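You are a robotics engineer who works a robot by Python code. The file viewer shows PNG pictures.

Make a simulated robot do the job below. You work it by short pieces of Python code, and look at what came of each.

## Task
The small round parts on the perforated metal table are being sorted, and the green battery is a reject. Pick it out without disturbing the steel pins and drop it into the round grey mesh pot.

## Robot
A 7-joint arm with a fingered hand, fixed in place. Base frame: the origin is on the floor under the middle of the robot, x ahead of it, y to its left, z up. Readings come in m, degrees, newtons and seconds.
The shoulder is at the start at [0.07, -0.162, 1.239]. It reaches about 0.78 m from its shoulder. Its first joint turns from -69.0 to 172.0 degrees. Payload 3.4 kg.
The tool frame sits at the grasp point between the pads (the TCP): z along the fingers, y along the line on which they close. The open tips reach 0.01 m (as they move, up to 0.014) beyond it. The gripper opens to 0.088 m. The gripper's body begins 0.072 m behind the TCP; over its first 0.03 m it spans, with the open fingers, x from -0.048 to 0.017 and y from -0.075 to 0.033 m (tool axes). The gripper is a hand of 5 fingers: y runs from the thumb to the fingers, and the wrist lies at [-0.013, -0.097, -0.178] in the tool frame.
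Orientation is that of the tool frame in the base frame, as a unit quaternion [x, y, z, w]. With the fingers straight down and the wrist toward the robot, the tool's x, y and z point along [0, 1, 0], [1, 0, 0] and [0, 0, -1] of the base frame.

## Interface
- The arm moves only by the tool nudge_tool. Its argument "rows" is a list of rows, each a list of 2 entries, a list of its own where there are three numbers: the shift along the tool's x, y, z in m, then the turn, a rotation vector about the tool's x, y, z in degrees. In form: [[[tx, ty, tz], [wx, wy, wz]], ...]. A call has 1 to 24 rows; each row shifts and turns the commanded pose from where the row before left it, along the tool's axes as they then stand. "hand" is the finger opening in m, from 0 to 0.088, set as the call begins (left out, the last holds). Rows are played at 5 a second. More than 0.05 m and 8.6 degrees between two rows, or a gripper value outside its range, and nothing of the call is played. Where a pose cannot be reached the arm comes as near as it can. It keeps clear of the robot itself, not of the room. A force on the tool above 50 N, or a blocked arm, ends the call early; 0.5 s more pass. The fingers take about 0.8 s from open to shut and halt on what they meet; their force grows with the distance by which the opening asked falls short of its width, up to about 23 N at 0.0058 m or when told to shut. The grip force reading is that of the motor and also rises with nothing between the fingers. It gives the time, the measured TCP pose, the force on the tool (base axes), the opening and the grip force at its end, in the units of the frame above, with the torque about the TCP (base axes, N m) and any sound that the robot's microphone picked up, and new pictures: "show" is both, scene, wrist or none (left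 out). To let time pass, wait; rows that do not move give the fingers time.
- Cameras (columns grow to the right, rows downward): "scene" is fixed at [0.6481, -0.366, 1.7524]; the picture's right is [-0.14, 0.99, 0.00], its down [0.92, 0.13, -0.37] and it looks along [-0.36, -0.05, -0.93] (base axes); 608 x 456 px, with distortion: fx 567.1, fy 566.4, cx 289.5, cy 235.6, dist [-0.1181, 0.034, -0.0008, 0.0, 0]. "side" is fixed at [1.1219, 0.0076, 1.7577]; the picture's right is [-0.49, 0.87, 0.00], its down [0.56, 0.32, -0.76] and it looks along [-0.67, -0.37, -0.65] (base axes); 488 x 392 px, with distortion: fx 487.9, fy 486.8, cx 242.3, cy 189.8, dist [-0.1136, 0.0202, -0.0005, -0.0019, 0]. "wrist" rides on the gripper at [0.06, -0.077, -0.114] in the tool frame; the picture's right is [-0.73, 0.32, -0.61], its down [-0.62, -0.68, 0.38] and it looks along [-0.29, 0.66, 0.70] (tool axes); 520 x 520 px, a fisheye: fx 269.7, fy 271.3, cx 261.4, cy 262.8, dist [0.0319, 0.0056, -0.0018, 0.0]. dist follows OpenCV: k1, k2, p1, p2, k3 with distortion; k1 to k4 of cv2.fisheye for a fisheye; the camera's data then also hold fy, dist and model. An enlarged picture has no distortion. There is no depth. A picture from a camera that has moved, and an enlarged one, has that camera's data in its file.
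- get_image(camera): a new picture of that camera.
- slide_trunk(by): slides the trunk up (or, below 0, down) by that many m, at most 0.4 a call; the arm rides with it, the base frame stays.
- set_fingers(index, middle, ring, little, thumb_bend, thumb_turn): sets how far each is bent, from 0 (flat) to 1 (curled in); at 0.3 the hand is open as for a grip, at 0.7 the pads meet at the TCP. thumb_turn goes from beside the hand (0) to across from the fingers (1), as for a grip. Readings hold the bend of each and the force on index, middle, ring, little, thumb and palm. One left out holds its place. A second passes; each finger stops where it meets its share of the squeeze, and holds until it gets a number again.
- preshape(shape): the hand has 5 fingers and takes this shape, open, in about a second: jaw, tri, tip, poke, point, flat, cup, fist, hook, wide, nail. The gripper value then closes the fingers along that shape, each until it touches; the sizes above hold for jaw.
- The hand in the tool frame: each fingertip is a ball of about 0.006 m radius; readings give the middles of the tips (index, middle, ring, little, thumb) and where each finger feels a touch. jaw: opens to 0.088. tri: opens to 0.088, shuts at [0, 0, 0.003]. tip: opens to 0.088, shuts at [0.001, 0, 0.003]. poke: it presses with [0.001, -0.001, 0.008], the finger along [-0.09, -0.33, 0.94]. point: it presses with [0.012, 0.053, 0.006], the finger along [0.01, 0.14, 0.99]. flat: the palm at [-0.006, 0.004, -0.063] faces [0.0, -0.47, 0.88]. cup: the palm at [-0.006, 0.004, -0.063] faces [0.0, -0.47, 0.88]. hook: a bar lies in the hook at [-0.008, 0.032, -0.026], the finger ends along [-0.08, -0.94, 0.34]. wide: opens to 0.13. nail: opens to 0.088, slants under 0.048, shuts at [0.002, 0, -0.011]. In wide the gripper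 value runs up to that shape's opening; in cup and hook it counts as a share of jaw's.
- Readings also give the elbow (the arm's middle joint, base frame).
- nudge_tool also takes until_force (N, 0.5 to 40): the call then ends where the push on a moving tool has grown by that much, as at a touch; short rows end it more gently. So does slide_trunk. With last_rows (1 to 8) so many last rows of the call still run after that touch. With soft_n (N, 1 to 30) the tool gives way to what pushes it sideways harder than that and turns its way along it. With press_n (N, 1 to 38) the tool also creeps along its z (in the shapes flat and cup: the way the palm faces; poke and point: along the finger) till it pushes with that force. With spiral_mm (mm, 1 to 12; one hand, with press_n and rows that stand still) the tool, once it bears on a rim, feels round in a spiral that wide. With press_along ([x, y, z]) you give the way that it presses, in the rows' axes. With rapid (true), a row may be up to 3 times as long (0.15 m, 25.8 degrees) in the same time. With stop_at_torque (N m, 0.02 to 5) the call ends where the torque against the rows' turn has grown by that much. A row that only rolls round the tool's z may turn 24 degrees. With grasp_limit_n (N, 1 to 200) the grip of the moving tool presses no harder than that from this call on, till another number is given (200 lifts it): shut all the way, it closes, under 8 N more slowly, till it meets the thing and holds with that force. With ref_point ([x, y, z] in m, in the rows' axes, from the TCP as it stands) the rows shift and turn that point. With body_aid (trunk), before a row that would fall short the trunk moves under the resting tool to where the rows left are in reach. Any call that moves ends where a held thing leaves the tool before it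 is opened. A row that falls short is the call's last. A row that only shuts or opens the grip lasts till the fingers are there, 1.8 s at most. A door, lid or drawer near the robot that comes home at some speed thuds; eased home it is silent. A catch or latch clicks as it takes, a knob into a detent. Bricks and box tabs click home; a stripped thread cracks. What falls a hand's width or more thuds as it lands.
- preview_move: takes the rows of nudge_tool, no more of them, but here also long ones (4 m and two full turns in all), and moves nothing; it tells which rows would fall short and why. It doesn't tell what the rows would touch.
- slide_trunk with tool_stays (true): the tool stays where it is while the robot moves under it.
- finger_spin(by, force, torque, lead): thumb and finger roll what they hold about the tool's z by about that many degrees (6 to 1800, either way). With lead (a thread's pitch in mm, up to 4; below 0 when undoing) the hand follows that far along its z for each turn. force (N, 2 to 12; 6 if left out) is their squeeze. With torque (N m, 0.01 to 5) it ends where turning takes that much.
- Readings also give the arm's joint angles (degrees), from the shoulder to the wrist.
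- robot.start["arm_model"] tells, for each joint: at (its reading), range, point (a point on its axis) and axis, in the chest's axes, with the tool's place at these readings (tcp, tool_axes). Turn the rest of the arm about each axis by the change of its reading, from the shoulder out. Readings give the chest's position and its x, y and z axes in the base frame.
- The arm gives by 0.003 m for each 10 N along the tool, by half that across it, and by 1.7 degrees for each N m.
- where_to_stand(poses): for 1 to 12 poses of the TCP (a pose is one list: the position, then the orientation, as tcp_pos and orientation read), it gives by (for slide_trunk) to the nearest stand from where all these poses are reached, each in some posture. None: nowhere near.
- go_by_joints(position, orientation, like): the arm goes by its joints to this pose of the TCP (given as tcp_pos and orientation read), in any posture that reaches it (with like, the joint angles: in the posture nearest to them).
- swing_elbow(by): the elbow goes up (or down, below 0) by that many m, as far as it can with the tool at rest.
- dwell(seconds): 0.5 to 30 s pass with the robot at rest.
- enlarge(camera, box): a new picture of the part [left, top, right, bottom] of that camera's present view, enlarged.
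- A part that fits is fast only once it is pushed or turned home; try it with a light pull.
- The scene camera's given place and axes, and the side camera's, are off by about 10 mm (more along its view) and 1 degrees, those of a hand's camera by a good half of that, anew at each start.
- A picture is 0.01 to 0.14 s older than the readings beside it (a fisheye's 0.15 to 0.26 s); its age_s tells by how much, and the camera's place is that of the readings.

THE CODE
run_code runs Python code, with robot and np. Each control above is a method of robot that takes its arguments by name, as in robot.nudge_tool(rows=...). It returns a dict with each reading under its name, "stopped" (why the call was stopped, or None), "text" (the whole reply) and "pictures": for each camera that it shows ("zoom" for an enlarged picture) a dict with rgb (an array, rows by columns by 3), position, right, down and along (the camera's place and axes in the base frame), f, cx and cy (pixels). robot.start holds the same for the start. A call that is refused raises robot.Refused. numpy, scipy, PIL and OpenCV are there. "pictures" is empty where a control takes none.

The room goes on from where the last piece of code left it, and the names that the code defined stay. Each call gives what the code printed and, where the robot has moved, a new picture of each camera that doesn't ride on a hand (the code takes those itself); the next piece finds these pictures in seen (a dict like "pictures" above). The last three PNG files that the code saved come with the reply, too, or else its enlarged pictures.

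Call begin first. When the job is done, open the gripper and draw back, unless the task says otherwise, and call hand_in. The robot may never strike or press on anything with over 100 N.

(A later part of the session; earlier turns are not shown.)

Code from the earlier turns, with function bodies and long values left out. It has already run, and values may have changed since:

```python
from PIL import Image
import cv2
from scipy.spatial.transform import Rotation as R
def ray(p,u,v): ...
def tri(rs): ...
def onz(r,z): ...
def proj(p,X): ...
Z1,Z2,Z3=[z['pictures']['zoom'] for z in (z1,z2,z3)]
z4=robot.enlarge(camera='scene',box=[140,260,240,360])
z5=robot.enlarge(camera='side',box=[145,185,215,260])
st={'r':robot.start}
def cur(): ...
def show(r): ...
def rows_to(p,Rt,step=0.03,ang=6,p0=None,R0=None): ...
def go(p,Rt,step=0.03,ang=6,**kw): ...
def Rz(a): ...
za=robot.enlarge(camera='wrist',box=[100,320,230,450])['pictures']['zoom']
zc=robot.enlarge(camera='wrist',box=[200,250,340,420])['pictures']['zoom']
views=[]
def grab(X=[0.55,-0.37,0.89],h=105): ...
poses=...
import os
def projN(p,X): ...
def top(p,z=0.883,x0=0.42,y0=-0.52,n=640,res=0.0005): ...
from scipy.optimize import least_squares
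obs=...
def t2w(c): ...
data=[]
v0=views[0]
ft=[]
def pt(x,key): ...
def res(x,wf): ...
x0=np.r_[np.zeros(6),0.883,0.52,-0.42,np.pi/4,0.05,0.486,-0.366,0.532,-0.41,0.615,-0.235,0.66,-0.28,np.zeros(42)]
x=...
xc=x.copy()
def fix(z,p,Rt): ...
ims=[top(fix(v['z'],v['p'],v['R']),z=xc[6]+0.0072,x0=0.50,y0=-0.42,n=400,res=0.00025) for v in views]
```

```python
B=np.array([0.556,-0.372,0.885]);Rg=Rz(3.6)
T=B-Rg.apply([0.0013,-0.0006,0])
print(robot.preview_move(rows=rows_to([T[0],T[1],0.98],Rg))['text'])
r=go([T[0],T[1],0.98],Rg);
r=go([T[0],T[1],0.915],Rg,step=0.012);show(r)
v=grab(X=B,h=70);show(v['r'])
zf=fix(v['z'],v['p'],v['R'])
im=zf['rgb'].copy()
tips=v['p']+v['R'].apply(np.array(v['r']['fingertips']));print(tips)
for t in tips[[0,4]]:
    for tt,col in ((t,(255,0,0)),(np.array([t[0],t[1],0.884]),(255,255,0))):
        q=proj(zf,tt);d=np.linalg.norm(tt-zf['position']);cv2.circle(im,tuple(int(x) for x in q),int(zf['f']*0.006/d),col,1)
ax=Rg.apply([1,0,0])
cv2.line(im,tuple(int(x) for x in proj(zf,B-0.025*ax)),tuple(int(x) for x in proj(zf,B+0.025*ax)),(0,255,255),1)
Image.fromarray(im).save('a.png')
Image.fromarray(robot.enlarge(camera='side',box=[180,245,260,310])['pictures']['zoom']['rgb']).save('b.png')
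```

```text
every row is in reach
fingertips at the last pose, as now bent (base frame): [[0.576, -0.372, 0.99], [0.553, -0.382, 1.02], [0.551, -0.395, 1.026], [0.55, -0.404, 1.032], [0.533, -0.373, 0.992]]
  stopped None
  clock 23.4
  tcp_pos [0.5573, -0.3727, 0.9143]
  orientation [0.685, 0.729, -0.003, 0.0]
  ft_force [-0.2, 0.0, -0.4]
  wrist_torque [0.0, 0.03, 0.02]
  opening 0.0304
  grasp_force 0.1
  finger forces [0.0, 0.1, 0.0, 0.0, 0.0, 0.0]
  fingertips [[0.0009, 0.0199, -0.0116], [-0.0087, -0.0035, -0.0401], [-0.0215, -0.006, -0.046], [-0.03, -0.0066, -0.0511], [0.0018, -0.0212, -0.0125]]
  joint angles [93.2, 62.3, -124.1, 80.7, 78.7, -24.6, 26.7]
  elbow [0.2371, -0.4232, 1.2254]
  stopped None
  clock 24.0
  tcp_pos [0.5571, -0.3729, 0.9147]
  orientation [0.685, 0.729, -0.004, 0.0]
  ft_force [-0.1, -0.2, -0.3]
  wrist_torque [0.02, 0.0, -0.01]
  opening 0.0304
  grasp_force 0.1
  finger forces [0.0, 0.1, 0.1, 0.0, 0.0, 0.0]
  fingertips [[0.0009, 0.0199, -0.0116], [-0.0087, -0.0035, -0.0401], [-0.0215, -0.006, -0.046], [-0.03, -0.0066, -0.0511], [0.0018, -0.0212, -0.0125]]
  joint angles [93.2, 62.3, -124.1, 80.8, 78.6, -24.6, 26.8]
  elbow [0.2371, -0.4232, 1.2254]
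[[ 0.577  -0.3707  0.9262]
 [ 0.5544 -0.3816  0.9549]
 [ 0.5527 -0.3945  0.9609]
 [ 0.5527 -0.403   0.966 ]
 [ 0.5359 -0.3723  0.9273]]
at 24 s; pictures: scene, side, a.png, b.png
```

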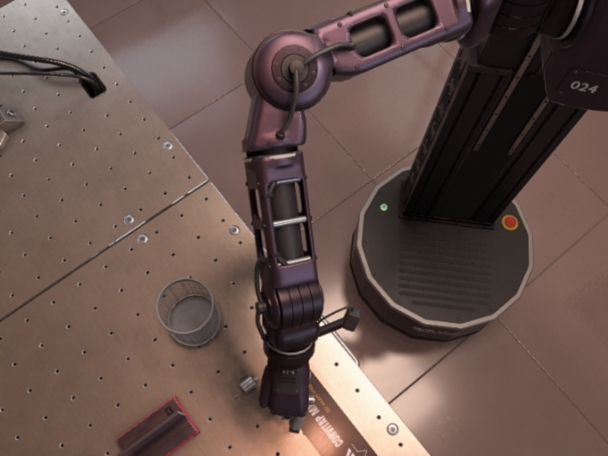

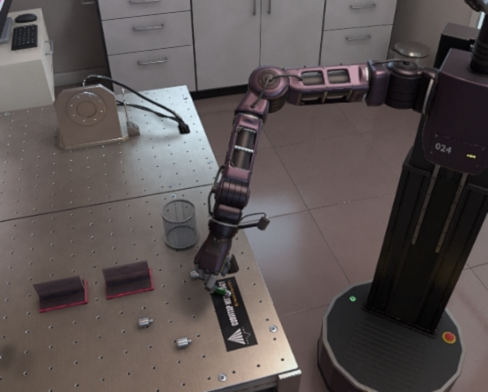

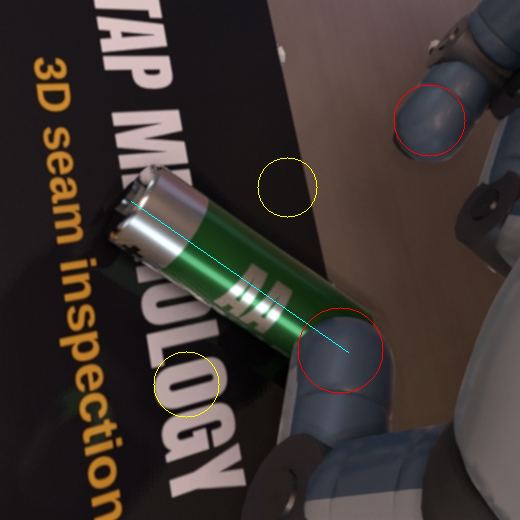

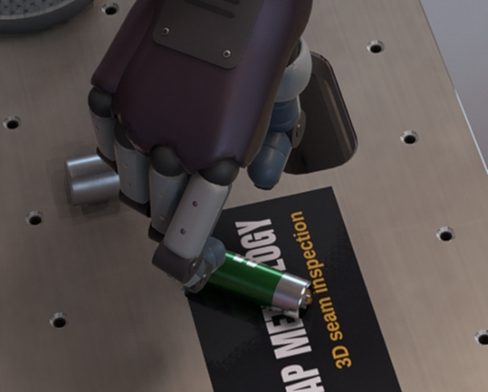

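```python
r=go([T[0],T[1],0.888],Rg,step=0.008,until_force=3);show(r)
r=go([T[0],T[1],0.868],Rg,step=0.002,until_force=2.5);show(r);print(r['text'])
W=robot.enlarge(camera='wrist',box=[190,240,340,390])['pictures']['zoom']
Image.fromarray(W['rgb']).save('a.png')
Image.fromarray(robot.enlarge(camera='side',box=[180,245,260,310])['pictures']['zoom']['rgb']).save('b.png')
```

```text
stopped None
  clock 25.6
  tcp_pos [0.5547, -0.3728, 0.8881]
  orientation [0.682, 0.732, 0.0, 0.001]
  ft_force [-0.3, 0.5, 0.4]
  wrist_torque [-0.01, 0.01, 0.02]
  opening 0.0304
  grasp_force 0.0
  finger forces [0.0, 0.0, 0.0, 0.0, 0.1, 0.0]
  fingertips [[0.0009, 0.0199, -0.0116], [-0.0087, -0.0035, -0.0401], [-0.0215, -0.006, -0.046], [-0.03, -0.0066, -0.0511], [0.0018, -0.0212, -0.0125]]
  joint angles [86.2, 61.3, -120.3, 77.6, 76.8, -21.2, 26.6]
  elbow [0.2392, -0.4196, 1.2093]
  stopped stopped in row 10: the force on the tool changed by as much as was asked; the commanded pose now lies on the row's line, as far along as the tool got
  clock 28.1
  tcp_pos [0.5576, -0.3755, 0.8749]
  orientation [0.684, 0.73, -0.001, 0.0]
  ft_force [-0.3, -0.2, 1.4]
  wrist_torque [0.03, -0.01, -0.03]
  opening 0.0307
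  grasp_force 0.0
  finger forces [1.4, 0.0, 0.1, 0.0, 0.0, 0.0]
  fingertips [[0.0009, 0.0199, -0.0116], [-0.0087, -0.0035, -0.0401], [-0.0215, -0.006, -0.046], [-0.03, -0.0066, -0.0511], [0.0018, -0.0212, -0.0125]]
  joint angles [83.9, 59.9, -119.9, 75.3, 77.1, -19.6, 26.7]
  elbow [0.243, -0.4199, 1.1984]
clock: 28.1
tcp_pos: [0.5576, -0.3755, 0.8749]
orientation: [0.684, 0.73, -0.001, 0.0]
ft_force: [-0.3, -0.2, 1.4]
wrist_torque: [0.03, -0.01, -0.03]
opening: 0.0307
grasp_force: 0.0
shape: nail
bend: [0.67, 0.93, 0.95, 0.96, 0.48, 1.0]
finger forces: [1.4, 0.0, 0.1, 0.0, 0.0, 0.0]
fingertips: [[0.0009, 0.0199, -0.0116], [-0.0087, -0.0035, -0.0401], [-0.0215, -0.006, -0.046], [-0.03, -0.0066, -0.0511], [0.0018, -0.0212, -0.0125]]
touch: [[0.004, 0.0179, -0.0042], -, -, -, -]
joint angles: [83.9, 59.9, -119.9, 75.3, 77.1, -19.6, 26.7]
elbow: [0.243, -0.4199, 1.1984]
joints allow a turn about the tool's z of: [0.0, 0.0]
trunk travel left (down, up): [-0.72, 0.22]
chest position: [0.0011, -0.0036, 1.2338]
chest axes: [[1.0, 0.0, -0.0005], [0.0, 1.0, 0.0022], [0.0005, -0.0022, 1.0]]
stopped in row 10: the force on the tool changed by as much as was asked; the commanded pose now lies on the row's line, as far along as the tool got
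at 28 s; pictures: scene, side, a.png, b.png
```

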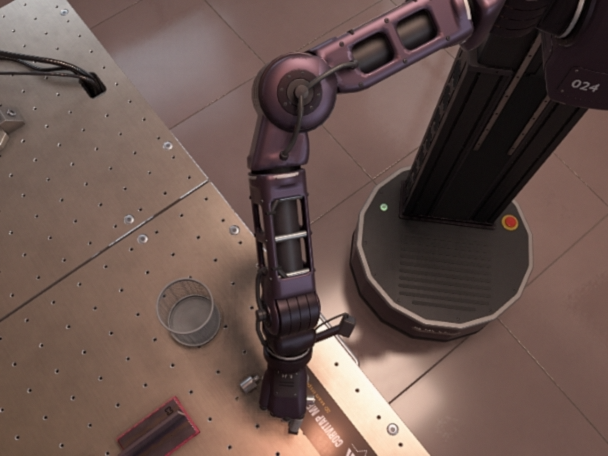

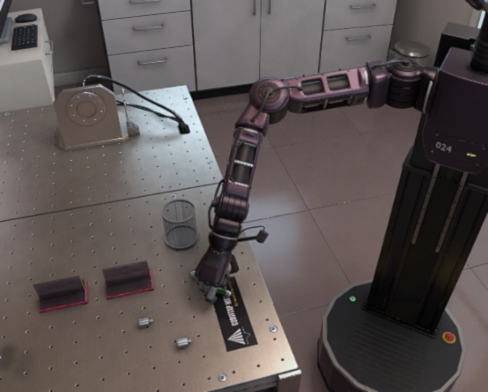

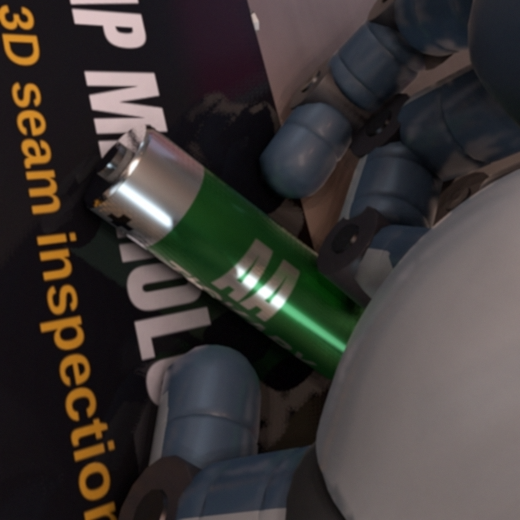

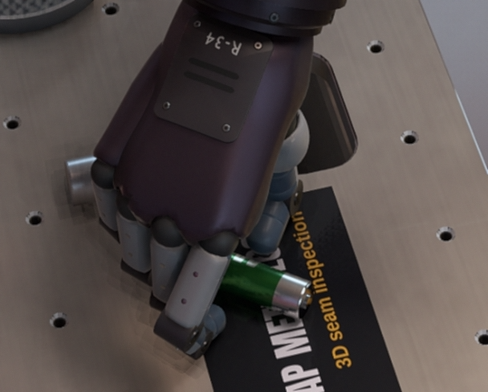

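```python
zero=[[0,0,0],[0,0,0]]
r=robot.nudge_tool(rows=[[[0,0,-0.0015],[0,0,0]],[[0.002,-0.0005,0],[0,0,0]],zero]);st['r']=r;print(r['tcp_pos'],r['ft_force'])
r=robot.nudge_tool(rows=[zero]*5,press_n=2.5);st['r']=r;print(r['tcp_pos'],r['ft_force'])
r=robot.nudge_tool(rows=[zero]*8,hand=0.0,grasp_limit_n=5,press_n=2.5);st['r']=r;print(r['text'])
W=robot.enlarge(camera='wrist',box=[190,240,340,390])['pictures']['zoom']
Image.fromarray(W['rgb']).save('a.png')
Image.fromarray(robot.enlarge(camera='side',box=[180,245,260,310])['pictures']['zoom']['rgb']).save('b.png')
```

```text
[0.5569, -0.3716, 0.876] [0.7, 0.2, 0.6]
[0.558, -0.374, 0.8764] [-0.8, -0.4, 2.0]
clock: 34.1
tcp_pos: [0.5568, -0.3729, 0.8744]
orientation: [0.684, 0.73, -0.001, 0.0]
ft_force: [0.0, -0.3, 3.0]
mean force: [0.04, 0.17, 2.53]
wrist_torque: [0.04, 0.03, -0.01]
opening: 0.0104
grasp_force: 5.3
shape: nail
bend: [0.75, 1.0, 1.0, 1.0, 0.5, 1.0]
finger forces: [7.2, 0.0, 0.0, 0.1, 7.1, 0.1]
fingertips: [[0.0042, 0.0063, -0.0107], [-0.0066, -0.0024, -0.0479], [-0.0206, -0.0052, -0.0538], [-0.0311, -0.0049, -0.0577], [0.0009, -0.0165, -0.0123]]
touch: [[0.0045, 0.0027, -0.0094], -, -, -, [0.0016, -0.0131, -0.0112]]
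joint angles: [83.6, 59.8, -119.6, 75.4, 76.2, -19.8, 27.6]
elbow: [0.2437, -0.4157, 1.1996]
joints allow a turn about the tool's z of: [0.0, 0.0]
trunk travel left (down, up): [-0.72, 0.22]
chest position: [0.0009, -0.0018, 1.2333]
chest axes: [[1.0, 0.0, -0.0001], [0.0, 1.0, 0.0019], [0.0001, -0.0019, 1.0]]
at 34 s; pictures: scene, side, a.png, b.png
```

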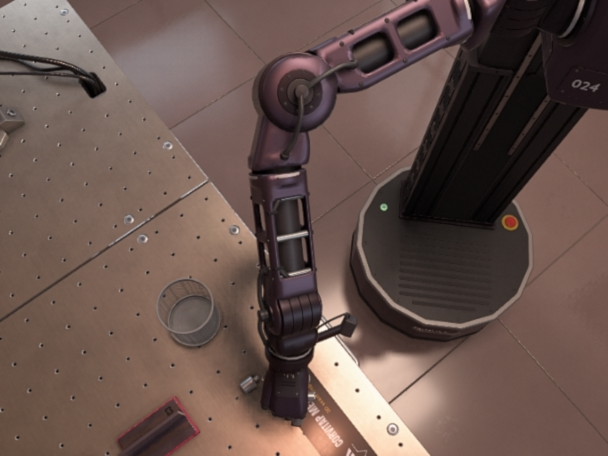

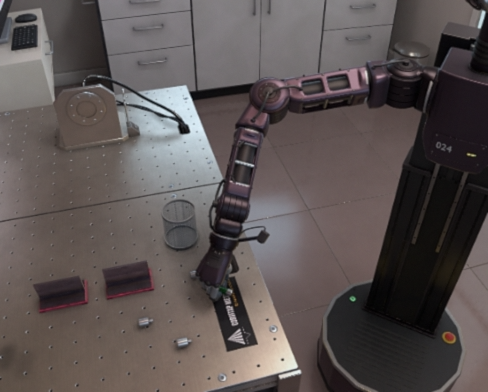

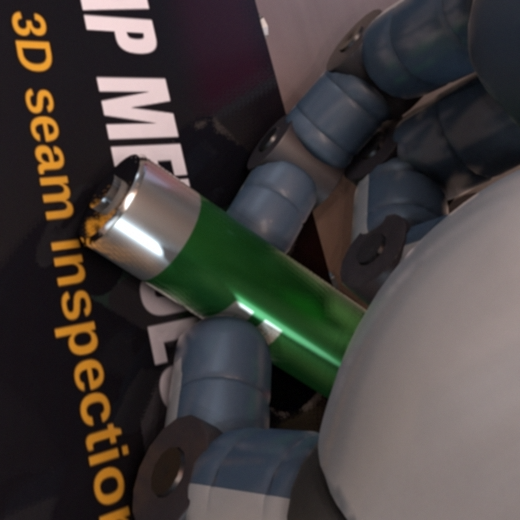

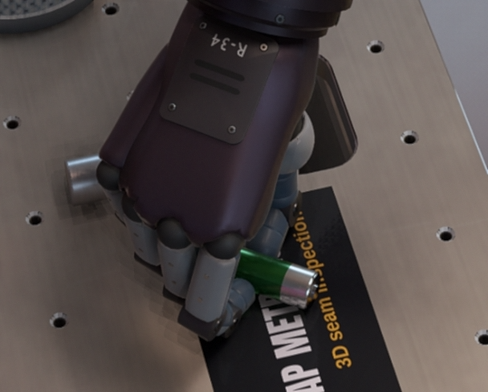

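```python
r=robot.nudge_tool(rows=[[[0,0,-0.005],[0,0,0]]]*4+[zero]*3);st['r']=r;print(r['text'])
W=robot.enlarge(camera='wrist',box=[190,240,340,390])['pictures']['zoom']
Image.fromarray(W['rgb']).save('a.png')
Image.fromarray(robot.enlarge(camera='side',box=[180,245,260,310])['pictures']['zoom']['rgb']).save('b.png')
```

```text
clock: 35.5
tcp_pos: [0.5562, -0.3721, 0.8935]
orientation: [0.684, 0.73, -0.001, 0.0]
ft_force: [0.3, 0.3, -0.5]
mean force: [-0.18, -0.23, -0.12]
wrist_torque: [0.0, -0.01, 0.02]
opening: 0.0095
grasp_force: 4.7
shape: nail
bend: [0.75, 1.0, 1.0, 1.0, 0.5, 1.0]
finger forces: [5.0, 0.0, 0.1, 0.0, 5.0, 0.0]
fingertips: [[0.0031, 0.0062, -0.0098], [-0.0066, -0.0024, -0.0479], [-0.0206, -0.0052, -0.0538], [-0.0311, -0.0049, -0.0577], [0.001, -0.0169, -0.0119]]
touch: [[0.0033, 0.0023, -0.0109], -, -, -, [0.0011, -0.0122, -0.0113]]
joint angles: [86.1, 61.6, -118.8, 78.4, 75.6, -22.9, 27.6]
elbow: [0.2403, -0.4252, 1.2083]
joints allow a turn about the tool's z of: [0.0, 0.0]
trunk travel left (down, up): [-0.72, 0.22]
chest position: [0.0005, -0.0027, 1.2331]
chest axes: [[1.0, 0.0, -0.0008], [0.0, 1.0, 0.0024], [0.0008, -0.0024, 1.0]]
at 36 s; pictures: scene, side, a.png, b.png
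```

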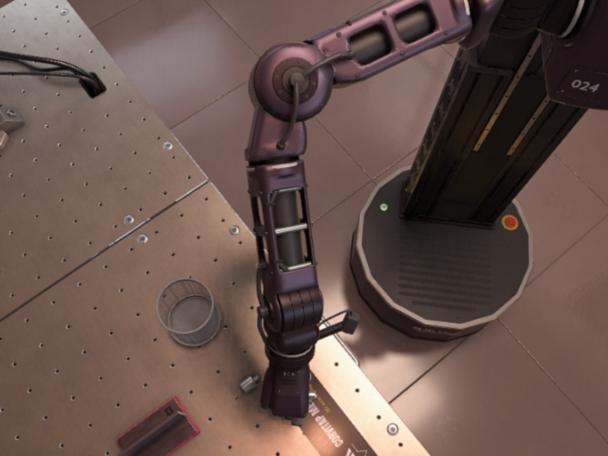

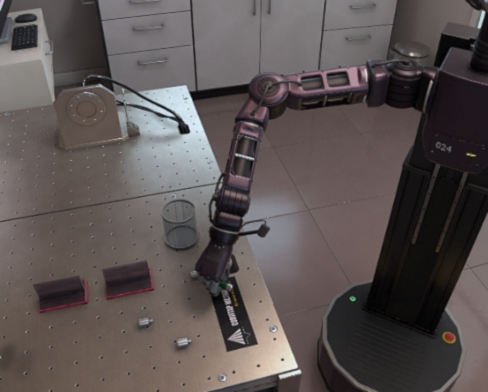

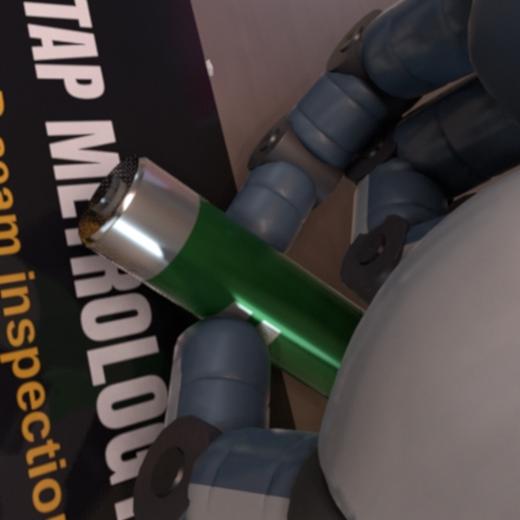

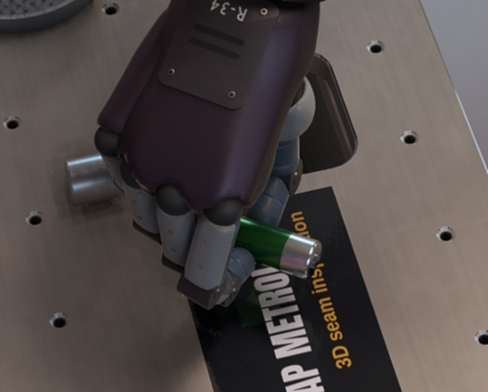

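```python
xg=xc.copy();xg[6]=0.879
P=lambda k:pt(xg,k)
sc=[('A',Z1,(380,85)),('B',Z1,(241,192)),((0,0),Z1,(219,155)),((1,1),Z1,(191,352)),((0,1),Z1,(111,239)),((-1,1),Z1,(34,130)),((-1,0),Z1,(141,49)),((1,2),Z1,(78,441)),((1,-2),Z1,(511,98)),((2,-2),Z1,(596,206))]
sd=[('A',Z2,(307,134)),('B',Z2,(189,160)),((0,0),Z2,(186,137)),((1,1),Z2,(111,231)),((2,1),Z2,(130,310)),((0,1),Z2,(94,157)),((-1,1),Z2,(77,88)),((-1,0),Z2,(167,70)),((0,-2),Z2,(364,99)),((1,-2),Z2,(389,168)),((2,-2),Z2,(418,243)),((3,-2),Z2,(448,322)),('C',Z3,(356,317)),('D',Z3,(297,333))]
def adj(p,y):
    q=dict(p);q['position']=p['position']+y[:3];dR=R.from_rotvec(y[3:])
    for k in ('right','down','along'): q[k]=dR.apply(p[k])
    return q
Y={}
for n,L in (('scene',sc),('side',sd)):
    f=lambda y:np.r_[np.concatenate([(proj(adj(z,y),P(k))-px)/z['f']/0.0006 for k,z,px in L]),y[:3]/0.012,y[3:]/0.017]
    s=least_squares(f,np.zeros(6));Y[n]=s.x;print(n,s.x,np.abs(s.fun).max())
Z4=adj(z4['pictures']['zoom'],Y['scene']);Z5=adj(z5['pictures']['zoom'],Y['side'])
for nm,z in (('a.png',Z4),('b.png',Z5)):
    im=z['rgb'].copy()
    for i in range(-7,2):
        for j in range(-2,5):
            cv2.circle(im,tuple(int(round(x)) for x in proj(z,P((i,j)))),9,(255,0,0),1)
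    Image.fromarray(im).save(nm)
```

```text
scene [-0.0048 -0.0017  0.0019 -0.0058  0.0089 -0.0095] 0.7238351085822992
side [ 0.0035  0.0076  0.0037 -0.0087 -0.0025  0.0003] 1.4260698756304782
at 36 s; pictures: a.png, b.png
```

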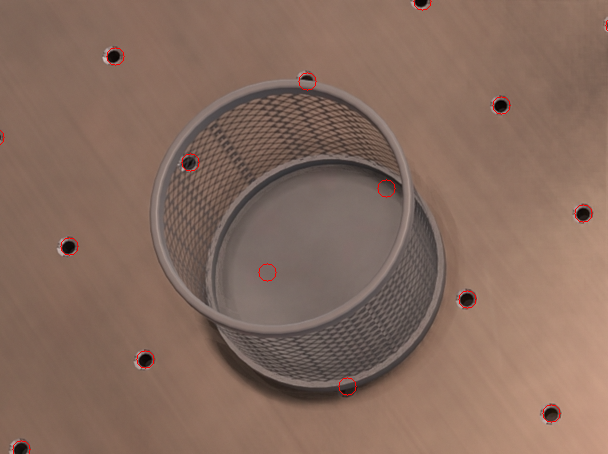

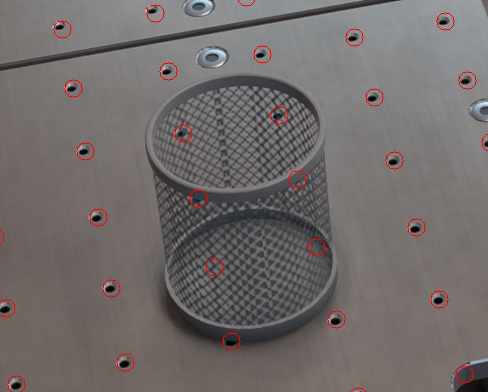

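```python
a=[(156,215),(190,126),(290,84),(370,116),(408,200),(375,282),(270,329),(188,296)]
b=[(149,140),(180,96),(245,76),(300,92),(323,128),(292,172),(225,193),(170,176)]
f=lambda y:np.array([np.linalg.norm(onz(ray(z,*q),y[2])[:2]-y[:2])-y[3] for z,L in ((Z4,a),(Z5,b)) for q in L])
s=least_squares(f,[0.46,-0.54,0.97,0.04]);print(s.x,s.fun)
pot=s.x
print('bottom',tri([ray(Z4,326,275),ray(Z5,251,272)]))
p,Rc=cur()
rows=rows_to([p[0],p[1],1.02],Rg,step=0.05)+rows_to([pot[0],pot[1],1.02],Rg,step=0.05,p0=np.array([p[0],p[1],1.02]),R0=Rg)+rows_to([pot[0],pot[1],0.96],Rg,step=0.05,p0=np.array([pot[0],pot[1],1.02]),R0=Rg)
print(robot.preview_move(rows=rows)['text'])
```

```text
[ 0.4564 -0.5452  0.9763  0.0396] [ 0.0001  0.0008  0.0001 -0.0005  0.0003  0.0002  0.0003  0.0005 -0.0001
 -0.0011  0.0002 -0.0003  0.0007 -0.0009  0.0002 -0.0006]
bottom (array([ 0.4578, -0.5453,  0.8864]), [9.620379757439704e-05, 9.620379757426352e-05])
every row is in reach
fingertips at the last pose, as now bent (base frame): [[0.462, -0.542, 0.97], [0.455, -0.553, 1.007], [0.452, -0.567, 1.013], [0.453, -0.577, 1.017], [0.439, -0.545, 0.97]]
at 36 s; pictures: scene, side
```

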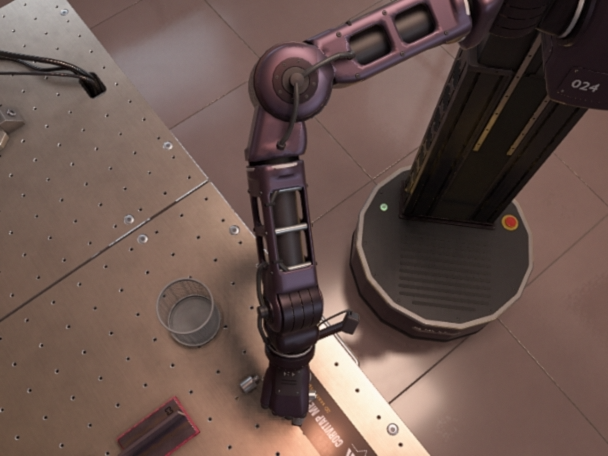

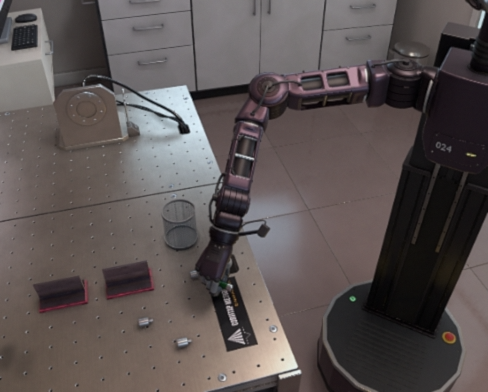

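```python
p,Rc=cur()
r=go([p[0],p[1],1.015],Rg,step=0.008);print(r['stopped'],r['tcp_pos'],r['opening'],r['finger forces'])
assert r['stopped'] is None and r['opening']>0.006
Tp=np.array([0.457,-0.545,0])-Rg.apply([0.001,-0.005,0])
r=go([Tp[0],Tp[1],1.015],Rg,step=0.01);show(r)
r=robot.dwell(seconds=0.5);st['r']=r
W=robot.enlarge(camera='wrist',box=[150,220,370,440])['pictures']['zoom']
Image.fromarray(W['rgb']).save('a.png')
Image.fromarray(robot.enlarge(camera='side',box=[125,155,235,255])['pictures']['zoom']['rgb']).save('b.png')
```

```text
None [0.5571, -0.3727, 1.0149] 0.0095 [4.9, 0.1, 0.1, 0.0, 5.0, 0.0]
  stopped stopped in row 17: the held thing left the tool; the commanded pose is now the measured one
  clock 43.0
  tcp_pos [0.4831, -0.5037, 1.0149]
  orientation [0.686, 0.728, 0.002, 0.003]
  ft_force [-0.8, 0.3, 0.3]
  wrist_torque [0.01, -0.03, -0.04]
  opening 0.0003
  grasp_force 0.1
  finger forces [0.1, 0.0, 0.1, 0.1, 0.0, 0.0]
  fingertips [[0.0051, 0.0026, -0.0109], [-0.0068, -0.0028, -0.0405], [-0.0209, -0.0057, -0.047], [-0.0309, -0.0071, -0.0527], [0.0021, -0.0098, -0.0109]]
  joint angles [97.3, 83.6, -107.1, 78.5, 100.4, -43.8, -12.8]
  elbow [0.1302, -0.4666, 1.2369]
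at 44 s; pictures: scene, side, a.png, b.png
```

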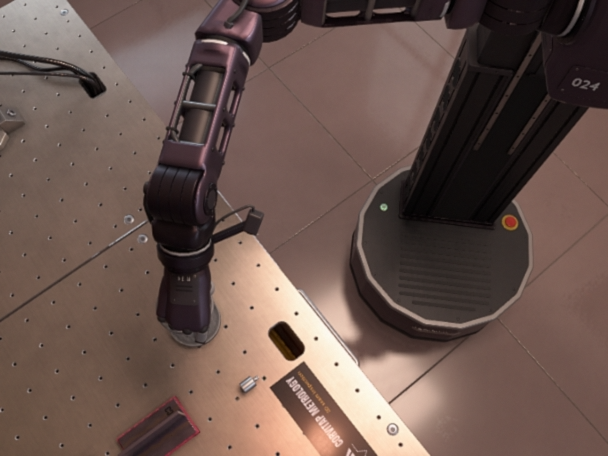

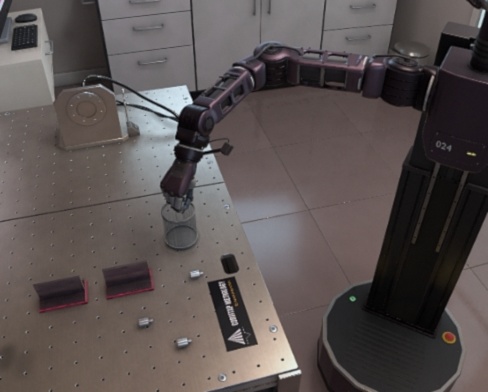

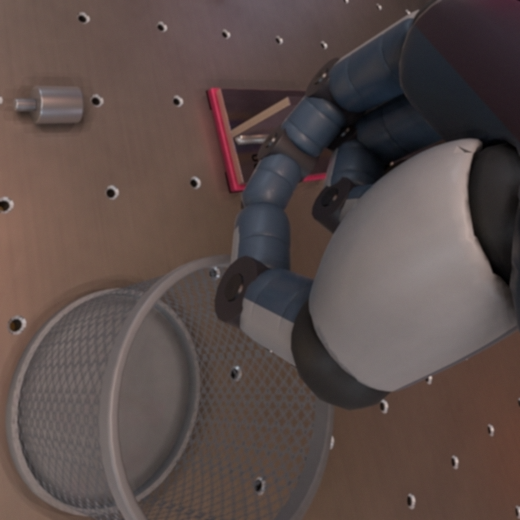

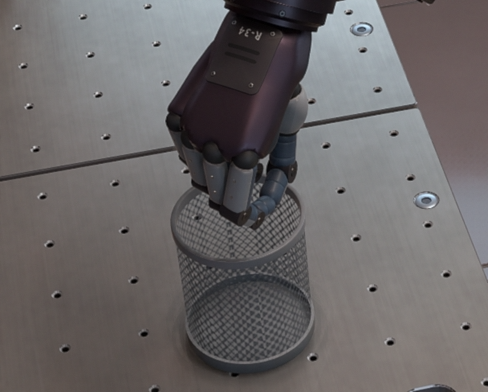

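```python
print(r['text'])
print(os.listdir('pics')[-10:])
W=robot.get_image(camera='wrist')['pictures']['wrist']
Image.fromarray(W['rgb']).resize((1040,1040),Image.LANCZOS).save('a.png')
Image.fromarray(seen['scene']['rgb']).resize((1216,912),Image.LANCZOS).save('b.png')
Image.fromarray(seen['side']['rgb']).resize((1220,980),Image.LANCZOS).save('c.png')
```

```text
clock: 43.8
tcp_pos: [0.4829, -0.5041, 1.0149]
orientation: [0.686, 0.728, 0.002, 0.003]
ft_force: [-0.7, -0.4, -0.4]
mean force: [0.38, 0.14, 0.17]
wrist_torque: [0.01, 0.01, -0.03]
opening: 0.0003
grasp_force: 4.9
shape: nail
bend: [0.76, 0.95, 0.97, 0.98, 0.54, 1.0]
finger forces: [0.0, 0.0, 0.0, 0.1, 0.0, 0.0]
fingertips: [[0.0051, 0.0026, -0.0109], [-0.0072, -0.0024, -0.0436], [-0.0216, -0.0065, -0.049], [-0.0299, -0.0061, -0.0534], [0.0022, -0.0054, -0.0119]]
joint angles: [97.3, 83.6, -107.1, 78.4, 100.5, -43.8, -12.8]
elbow: [0.1302, -0.4666, 1.2369]
trunk travel left (down, up): [-0.722, 0.218]
chest position: [0.0001, -0.0035, 1.2359]
chest axes: [[1.0, 0.0, -0.0003], [0.0, 1.0, 0.0027], [0.0003, -0.0027, 1.0]]
heard: thud
['017_zoom.png', '058_wrist.json', '002_zoom.png', '046_wrist.png', '019_zoom.png', '005_zoom.json', '015_zoom.png', '061_scene.png', '001_scene.json', '000_side.png']
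at 44 s; pictures: a.png, b.png, c.png
```

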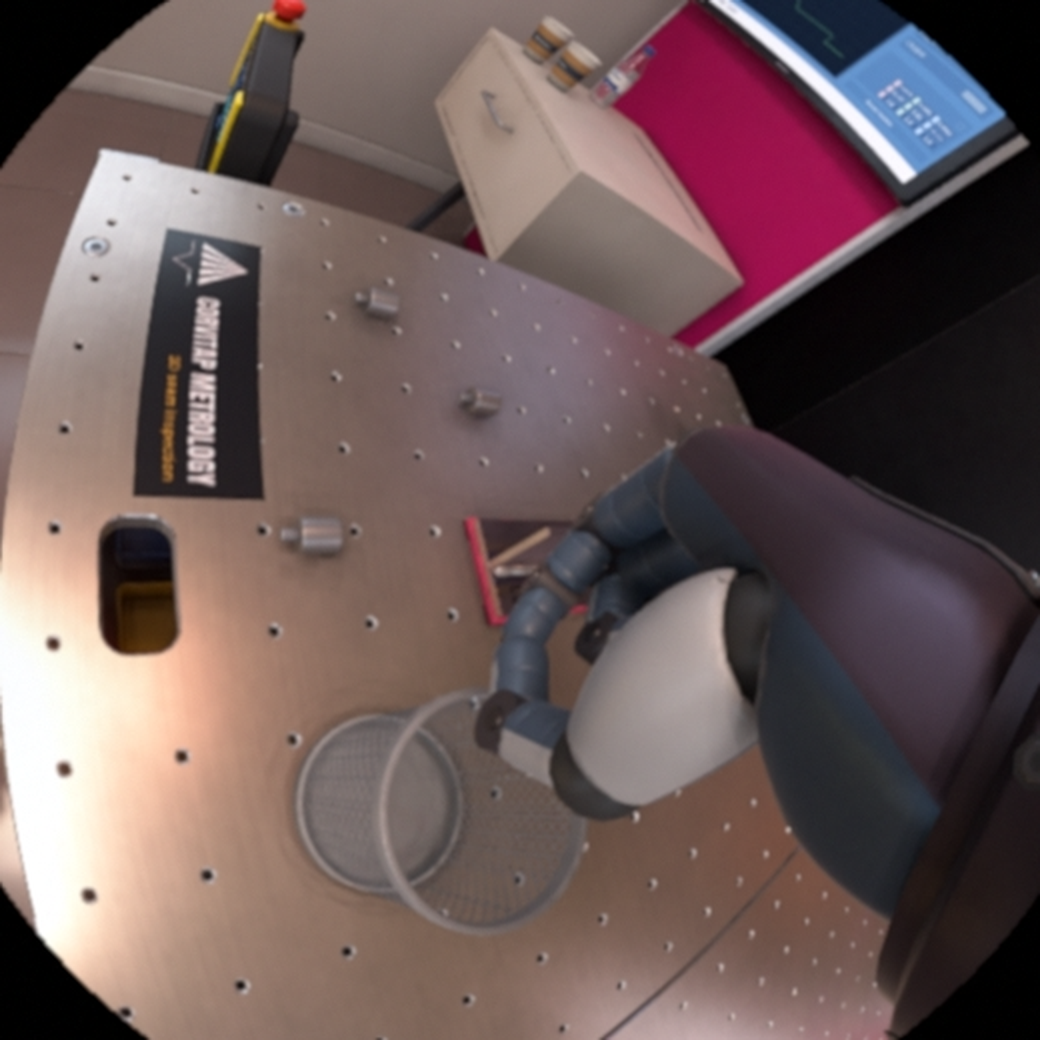

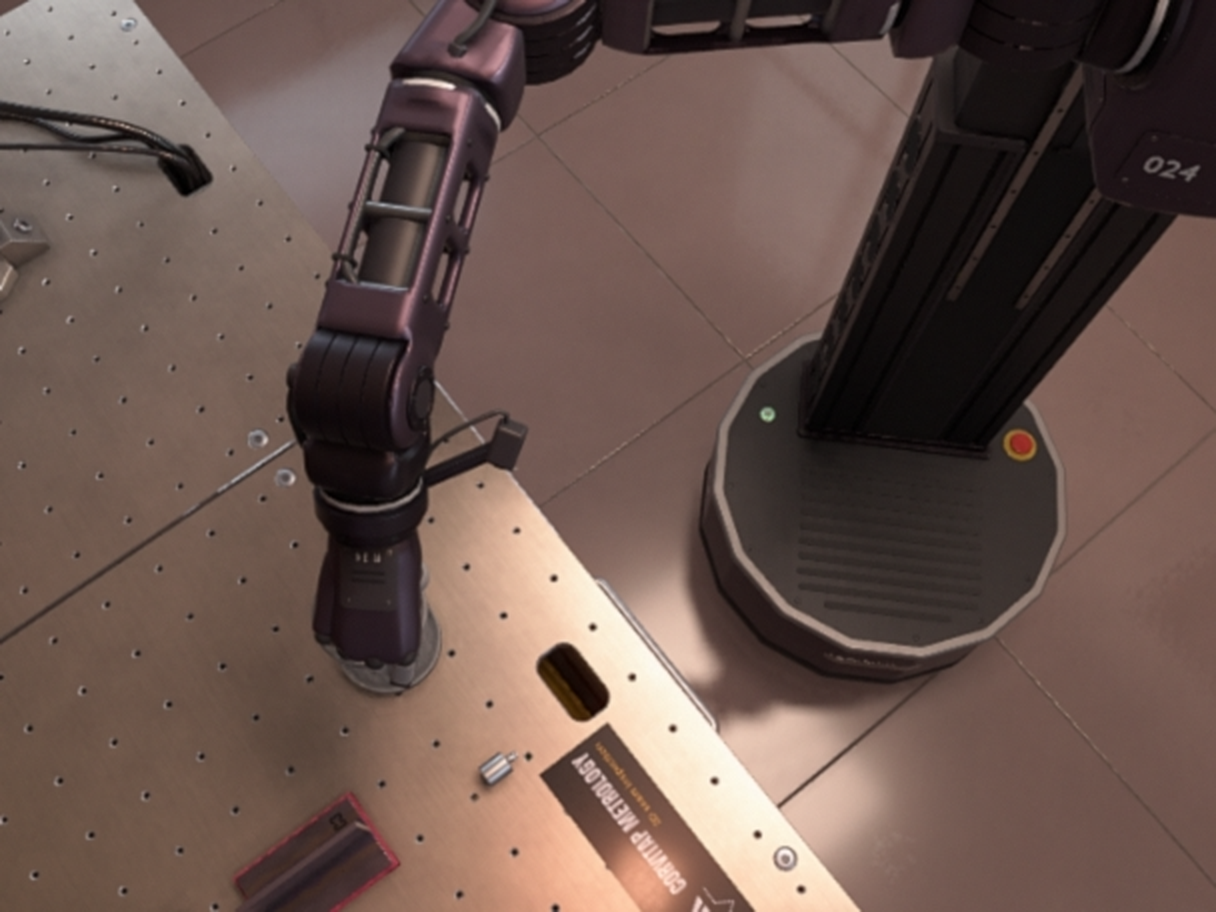

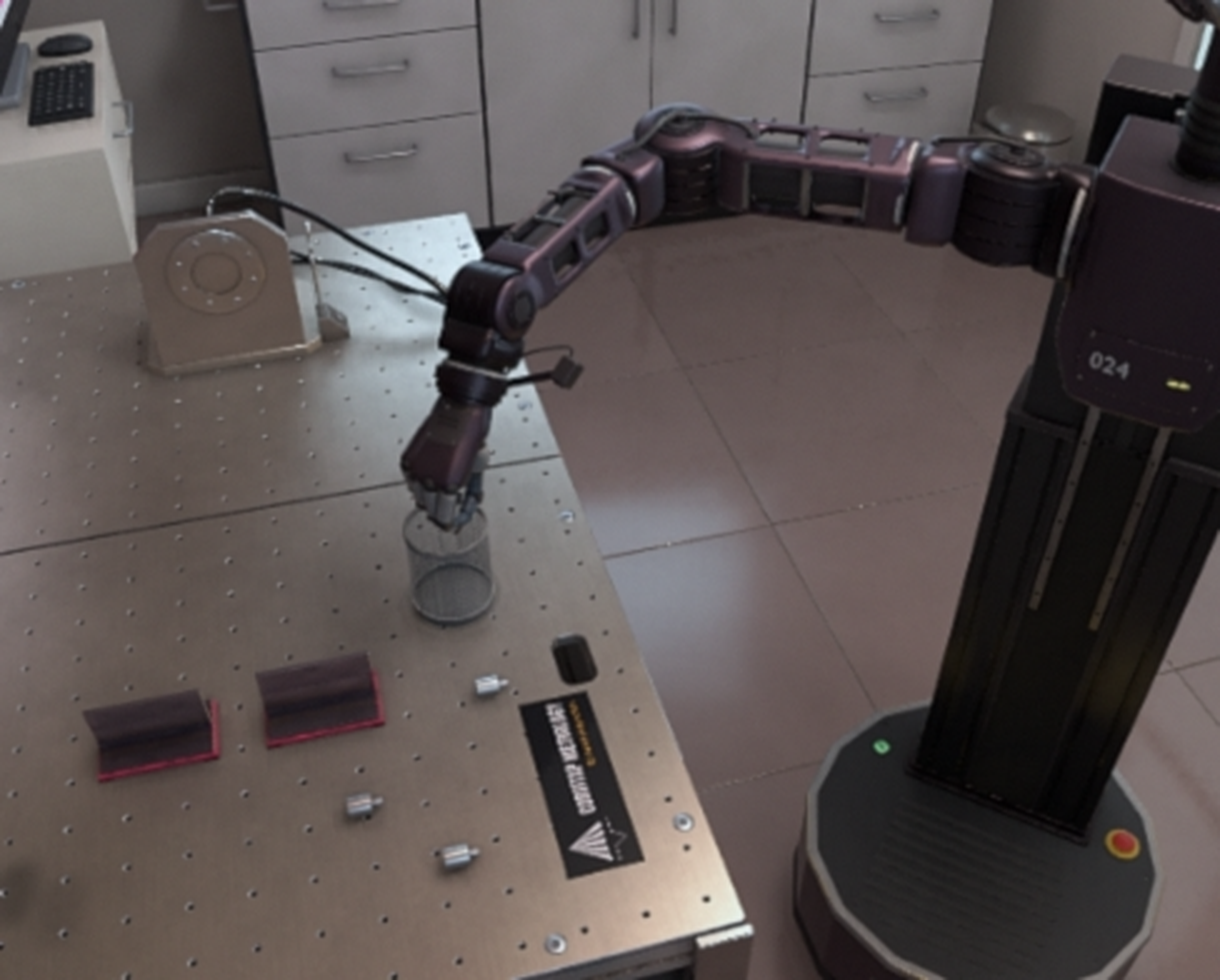

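```python
p,Rc=cur()
r=go([p[0],p[1],1.10],Rg,step=0.02);print(r['text'])
r=go([0.43,-0.42,1.10],Rg,step=0.02);print(r['stopped'],r['tcp_pos'],r['text'].split('\n')[-1])
r=robot.dwell(seconds=0.6);st['r']=r;print(r['text'].split('\n')[-1])
W=robot.get_image(camera='wrist')['pictures']['wrist']
Image.fromarray(W['rgb']).resize((1040,1040),Image.LANCZOS).save('a.png')
```

```text
clock: 45.8
tcp_pos: [0.4831, -0.5028, 1.0996]
orientation: [0.682, 0.731, -0.001, 0.0]
ft_force: [0.2, 0.4, 0.5]
wrist_torque: [-0.01, -0.03, 0.0]
opening: 0.0003
grasp_force: 4.7
shape: nail
bend: [0.76, 1.0, 1.0, 1.0, 0.54, 1.0]
finger forces: [0.0, 0.0, 0.1, 0.0, 0.0, 0.0]
fingertips: [[0.0036, 0.0025, -0.0104], [-0.007, -0.0023, -0.048], [-0.0223, -0.0041, -0.0539], [-0.0311, -0.0054, -0.058], [0.0022, -0.0054, -0.0119]]
joint angles: [105.2, 83.5, -98.5, 78.0, 96.7, -60.5, -11.0]
elbow: [0.132, -0.4644, 1.2498]
joints allow a turn about the tool's z of: [60.0, -40.0]
trunk travel left (down, up): [-0.722, 0.218]
chest position: [0.0002, -0.0034, 1.2359]
chest axes: [[1.0, 0.0, -0.0003], [0.0, 1.0, 0.0027], [0.0003, -0.0027, 1.0]]
None [0.4286, -0.4214, 1.1006] chest axes: [[1.0, 0.0, -0.0002], [0.0, 1.0, 0.0026], [0.0002, -0.0026, 1.0]]
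chest axes: [[1.0, 0.0, 0.0], [0.0, 1.0, 0.0026], [0.0, -0.0026, 1.0]]
at 48 s; pictures: scene, side, a.png
```

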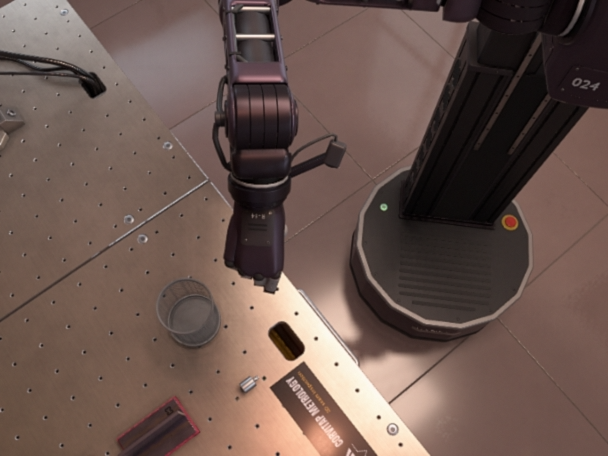

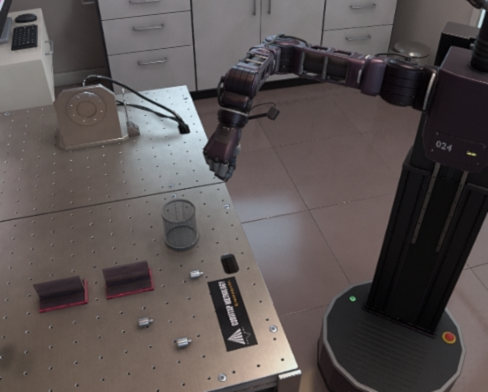

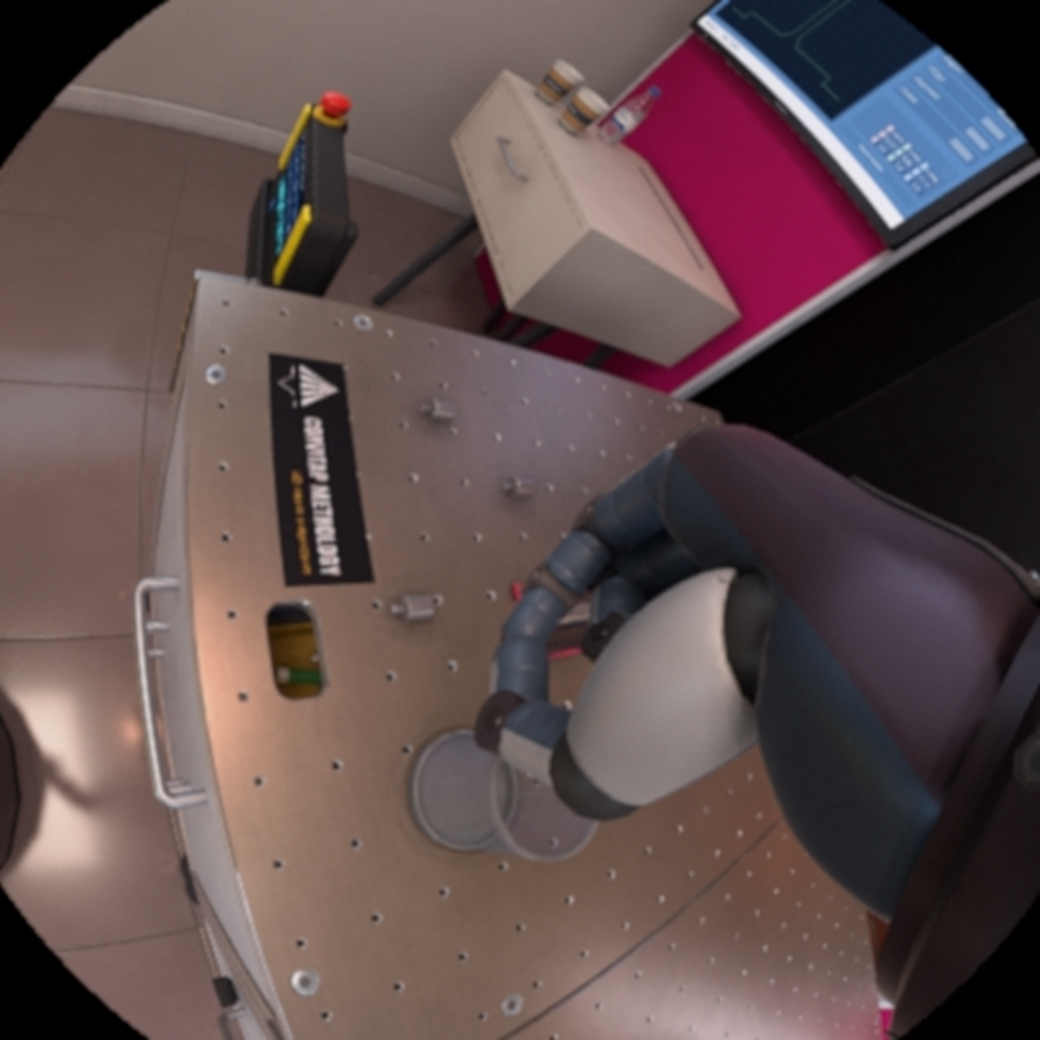

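```python
p,Rc=cur()
zs1=fix(robot.enlarge(camera='wrist',box=[115,292,185,362])['pictures']['zoom'],p,Rc)
Image.fromarray(zs1['rgb']).save('a.png')
print(robot.preview_move(rows=rows_to([0.27,-0.30,1.02],Rz(-20)))['text'])
r=go([0.30,-0.30,1.10],Rg,step=0.025);print(r['stopped'])
r=go([0.27,-0.26,1.02],Rz(-15),step=0.025);show(r)
r=robot.dwell(seconds=0.6);st['r']=r
p,Rc=cur()
Wd=fix(robot.get_image(camera='wrist')['pictures']['wrist'],p,Rc)
Image.fromarray(Wd['rgb']).resize((1040,1040),Image.LANCZOS).save('b.png')
```

```text
would fall short: row 6, 7, 8 (row 6: joint 4 at its end (1 is at the shoulder); short by 0.023 m and 2.0 degrees; the last pose is in reach with the trunk moved by 0.15 m; with body_aid the robot looks for a place from which the rows are in reach)
fingertips at the last pose, as now bent (base frame): [[0.276, -0.295, 1.03], [0.268, -0.304, 1.067], [0.261, -0.317, 1.073], [0.257, -0.326, 1.077], [0.268, -0.295, 1.031]]
None
  stopped None
  clock 50.6
  tcp_pos [0.3215, -0.3167, 1.0995]
  orientation [0.686, 0.728, 0.0, 0.001]
  ft_force [-0.5, -0.1, -0.4]
  wrist_torque [0.02, 0.02, -0.02]
  opening 0.0003
  grasp_force 5.2
  finger forces [0.0, 0.0, 0.1, 0.0, 0.0, 0.1]
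  fingertips [[0.0036, 0.0025, -0.0104], [-0.007, -0.0023, -0.048], [-0.0223, -0.0041, -0.0539], [-0.0311, -0.0054, -0.058], [0.0022, -0.0054, -0.0119]]
  joint angles [105.9, 107.2, -89.6, 143.9, 78.9, -72.3, 35.4]
  elbow [0.0047, -0.4647, 1.2164]
at 51 s; pictures: scene, side, a.png, b.png
```

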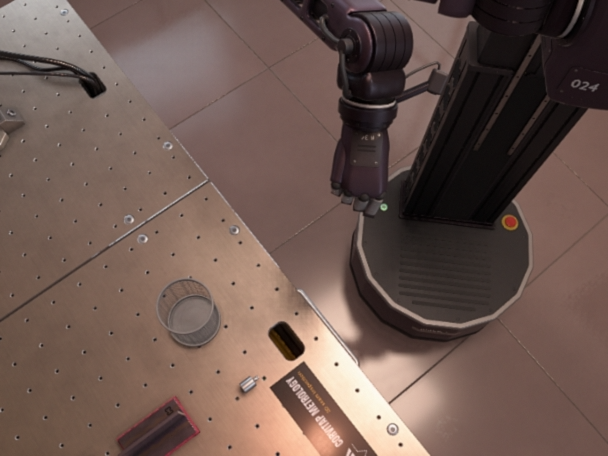

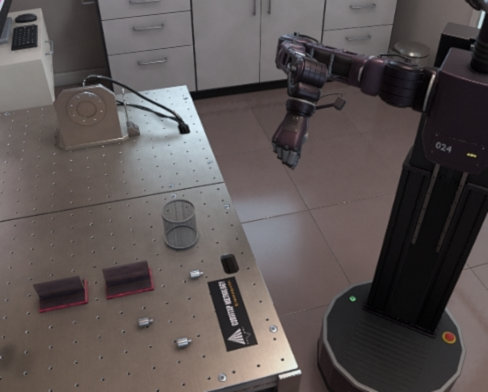

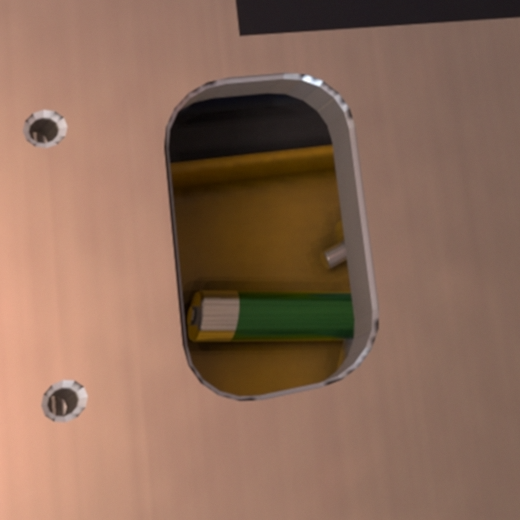

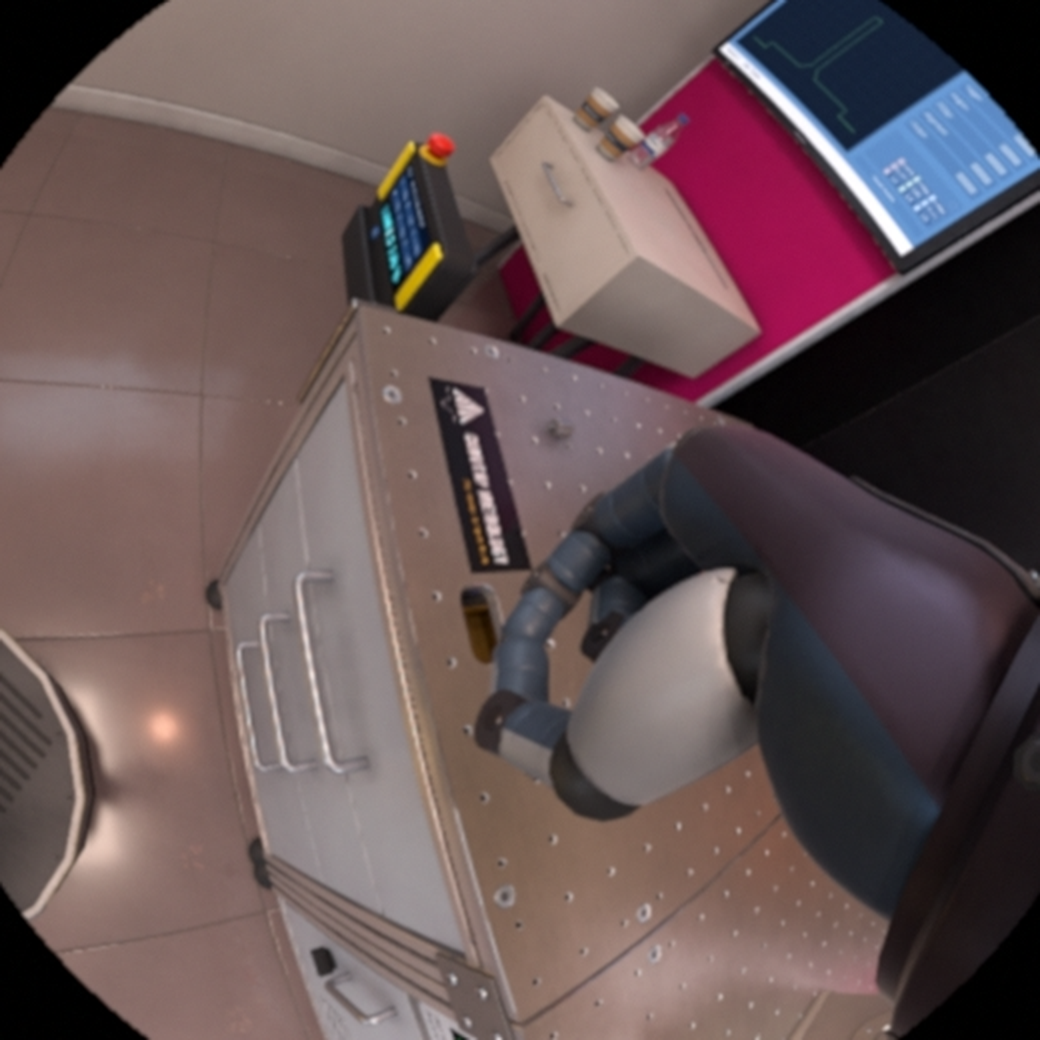

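```python
p,Rc=cur()
zh1=fix(robot.enlarge(camera='wrist',box=[95,260,245,410])['pictures']['zoom'],p,Rc)
zh1w=fix(robot.enlarge(camera='wrist',box=[80,170,290,500])['pictures']['zoom'],p,Rc)
Image.fromarray(zh1['rgb']).save('a.png');Image.fromarray(zh1w['rgb']).save('b.png')
zs=adj(robot.enlarge(camera='scene',box=[270,280,380,380])['pictures']['zoom'],Y['scene'])
Image.fromarray(zs['rgb']).save('c.png')
a_=xc[9];e1=np.array([np.cos(a_),np.sin(a_),0]);nn=np.array([-np.sin(a_),np.cos(a_),0]);ez=np.array([0,0,1.])
def tb(X): return np.array([X@e1,X@nn,X[2]])
def bt(u,n,z): return u*e1+n*nn+z*ez
for q in ((184,330),(213,425),(235,490),(180,170)): print(tb(onz(ray(Wd,*q),0.879)))
print('slot',tb(onz(ray(zs1,255,75),0.879)),tb(onz(ray(zs1,270,398),0.879)),tb(onz(ray(zs1,172,240),0.879)),tb(onz(ray(zs1,365,230),0.879)))
```

```text
[ 0.0371 -0.5119  0.879 ]
[-0.0945 -0.5216  0.879 ]
[-0.1953 -0.5254  0.879 ]
[ 0.3085 -0.5467  0.879 ]
slot [ 0.0839 -0.6142  0.879 ] [ 0.0197 -0.6104  0.879 ] [ 0.0526 -0.5958  0.879 ] [ 0.0489 -0.6323  0.879 ]
at 51 s; pictures: a.png, b.png, c.png
```

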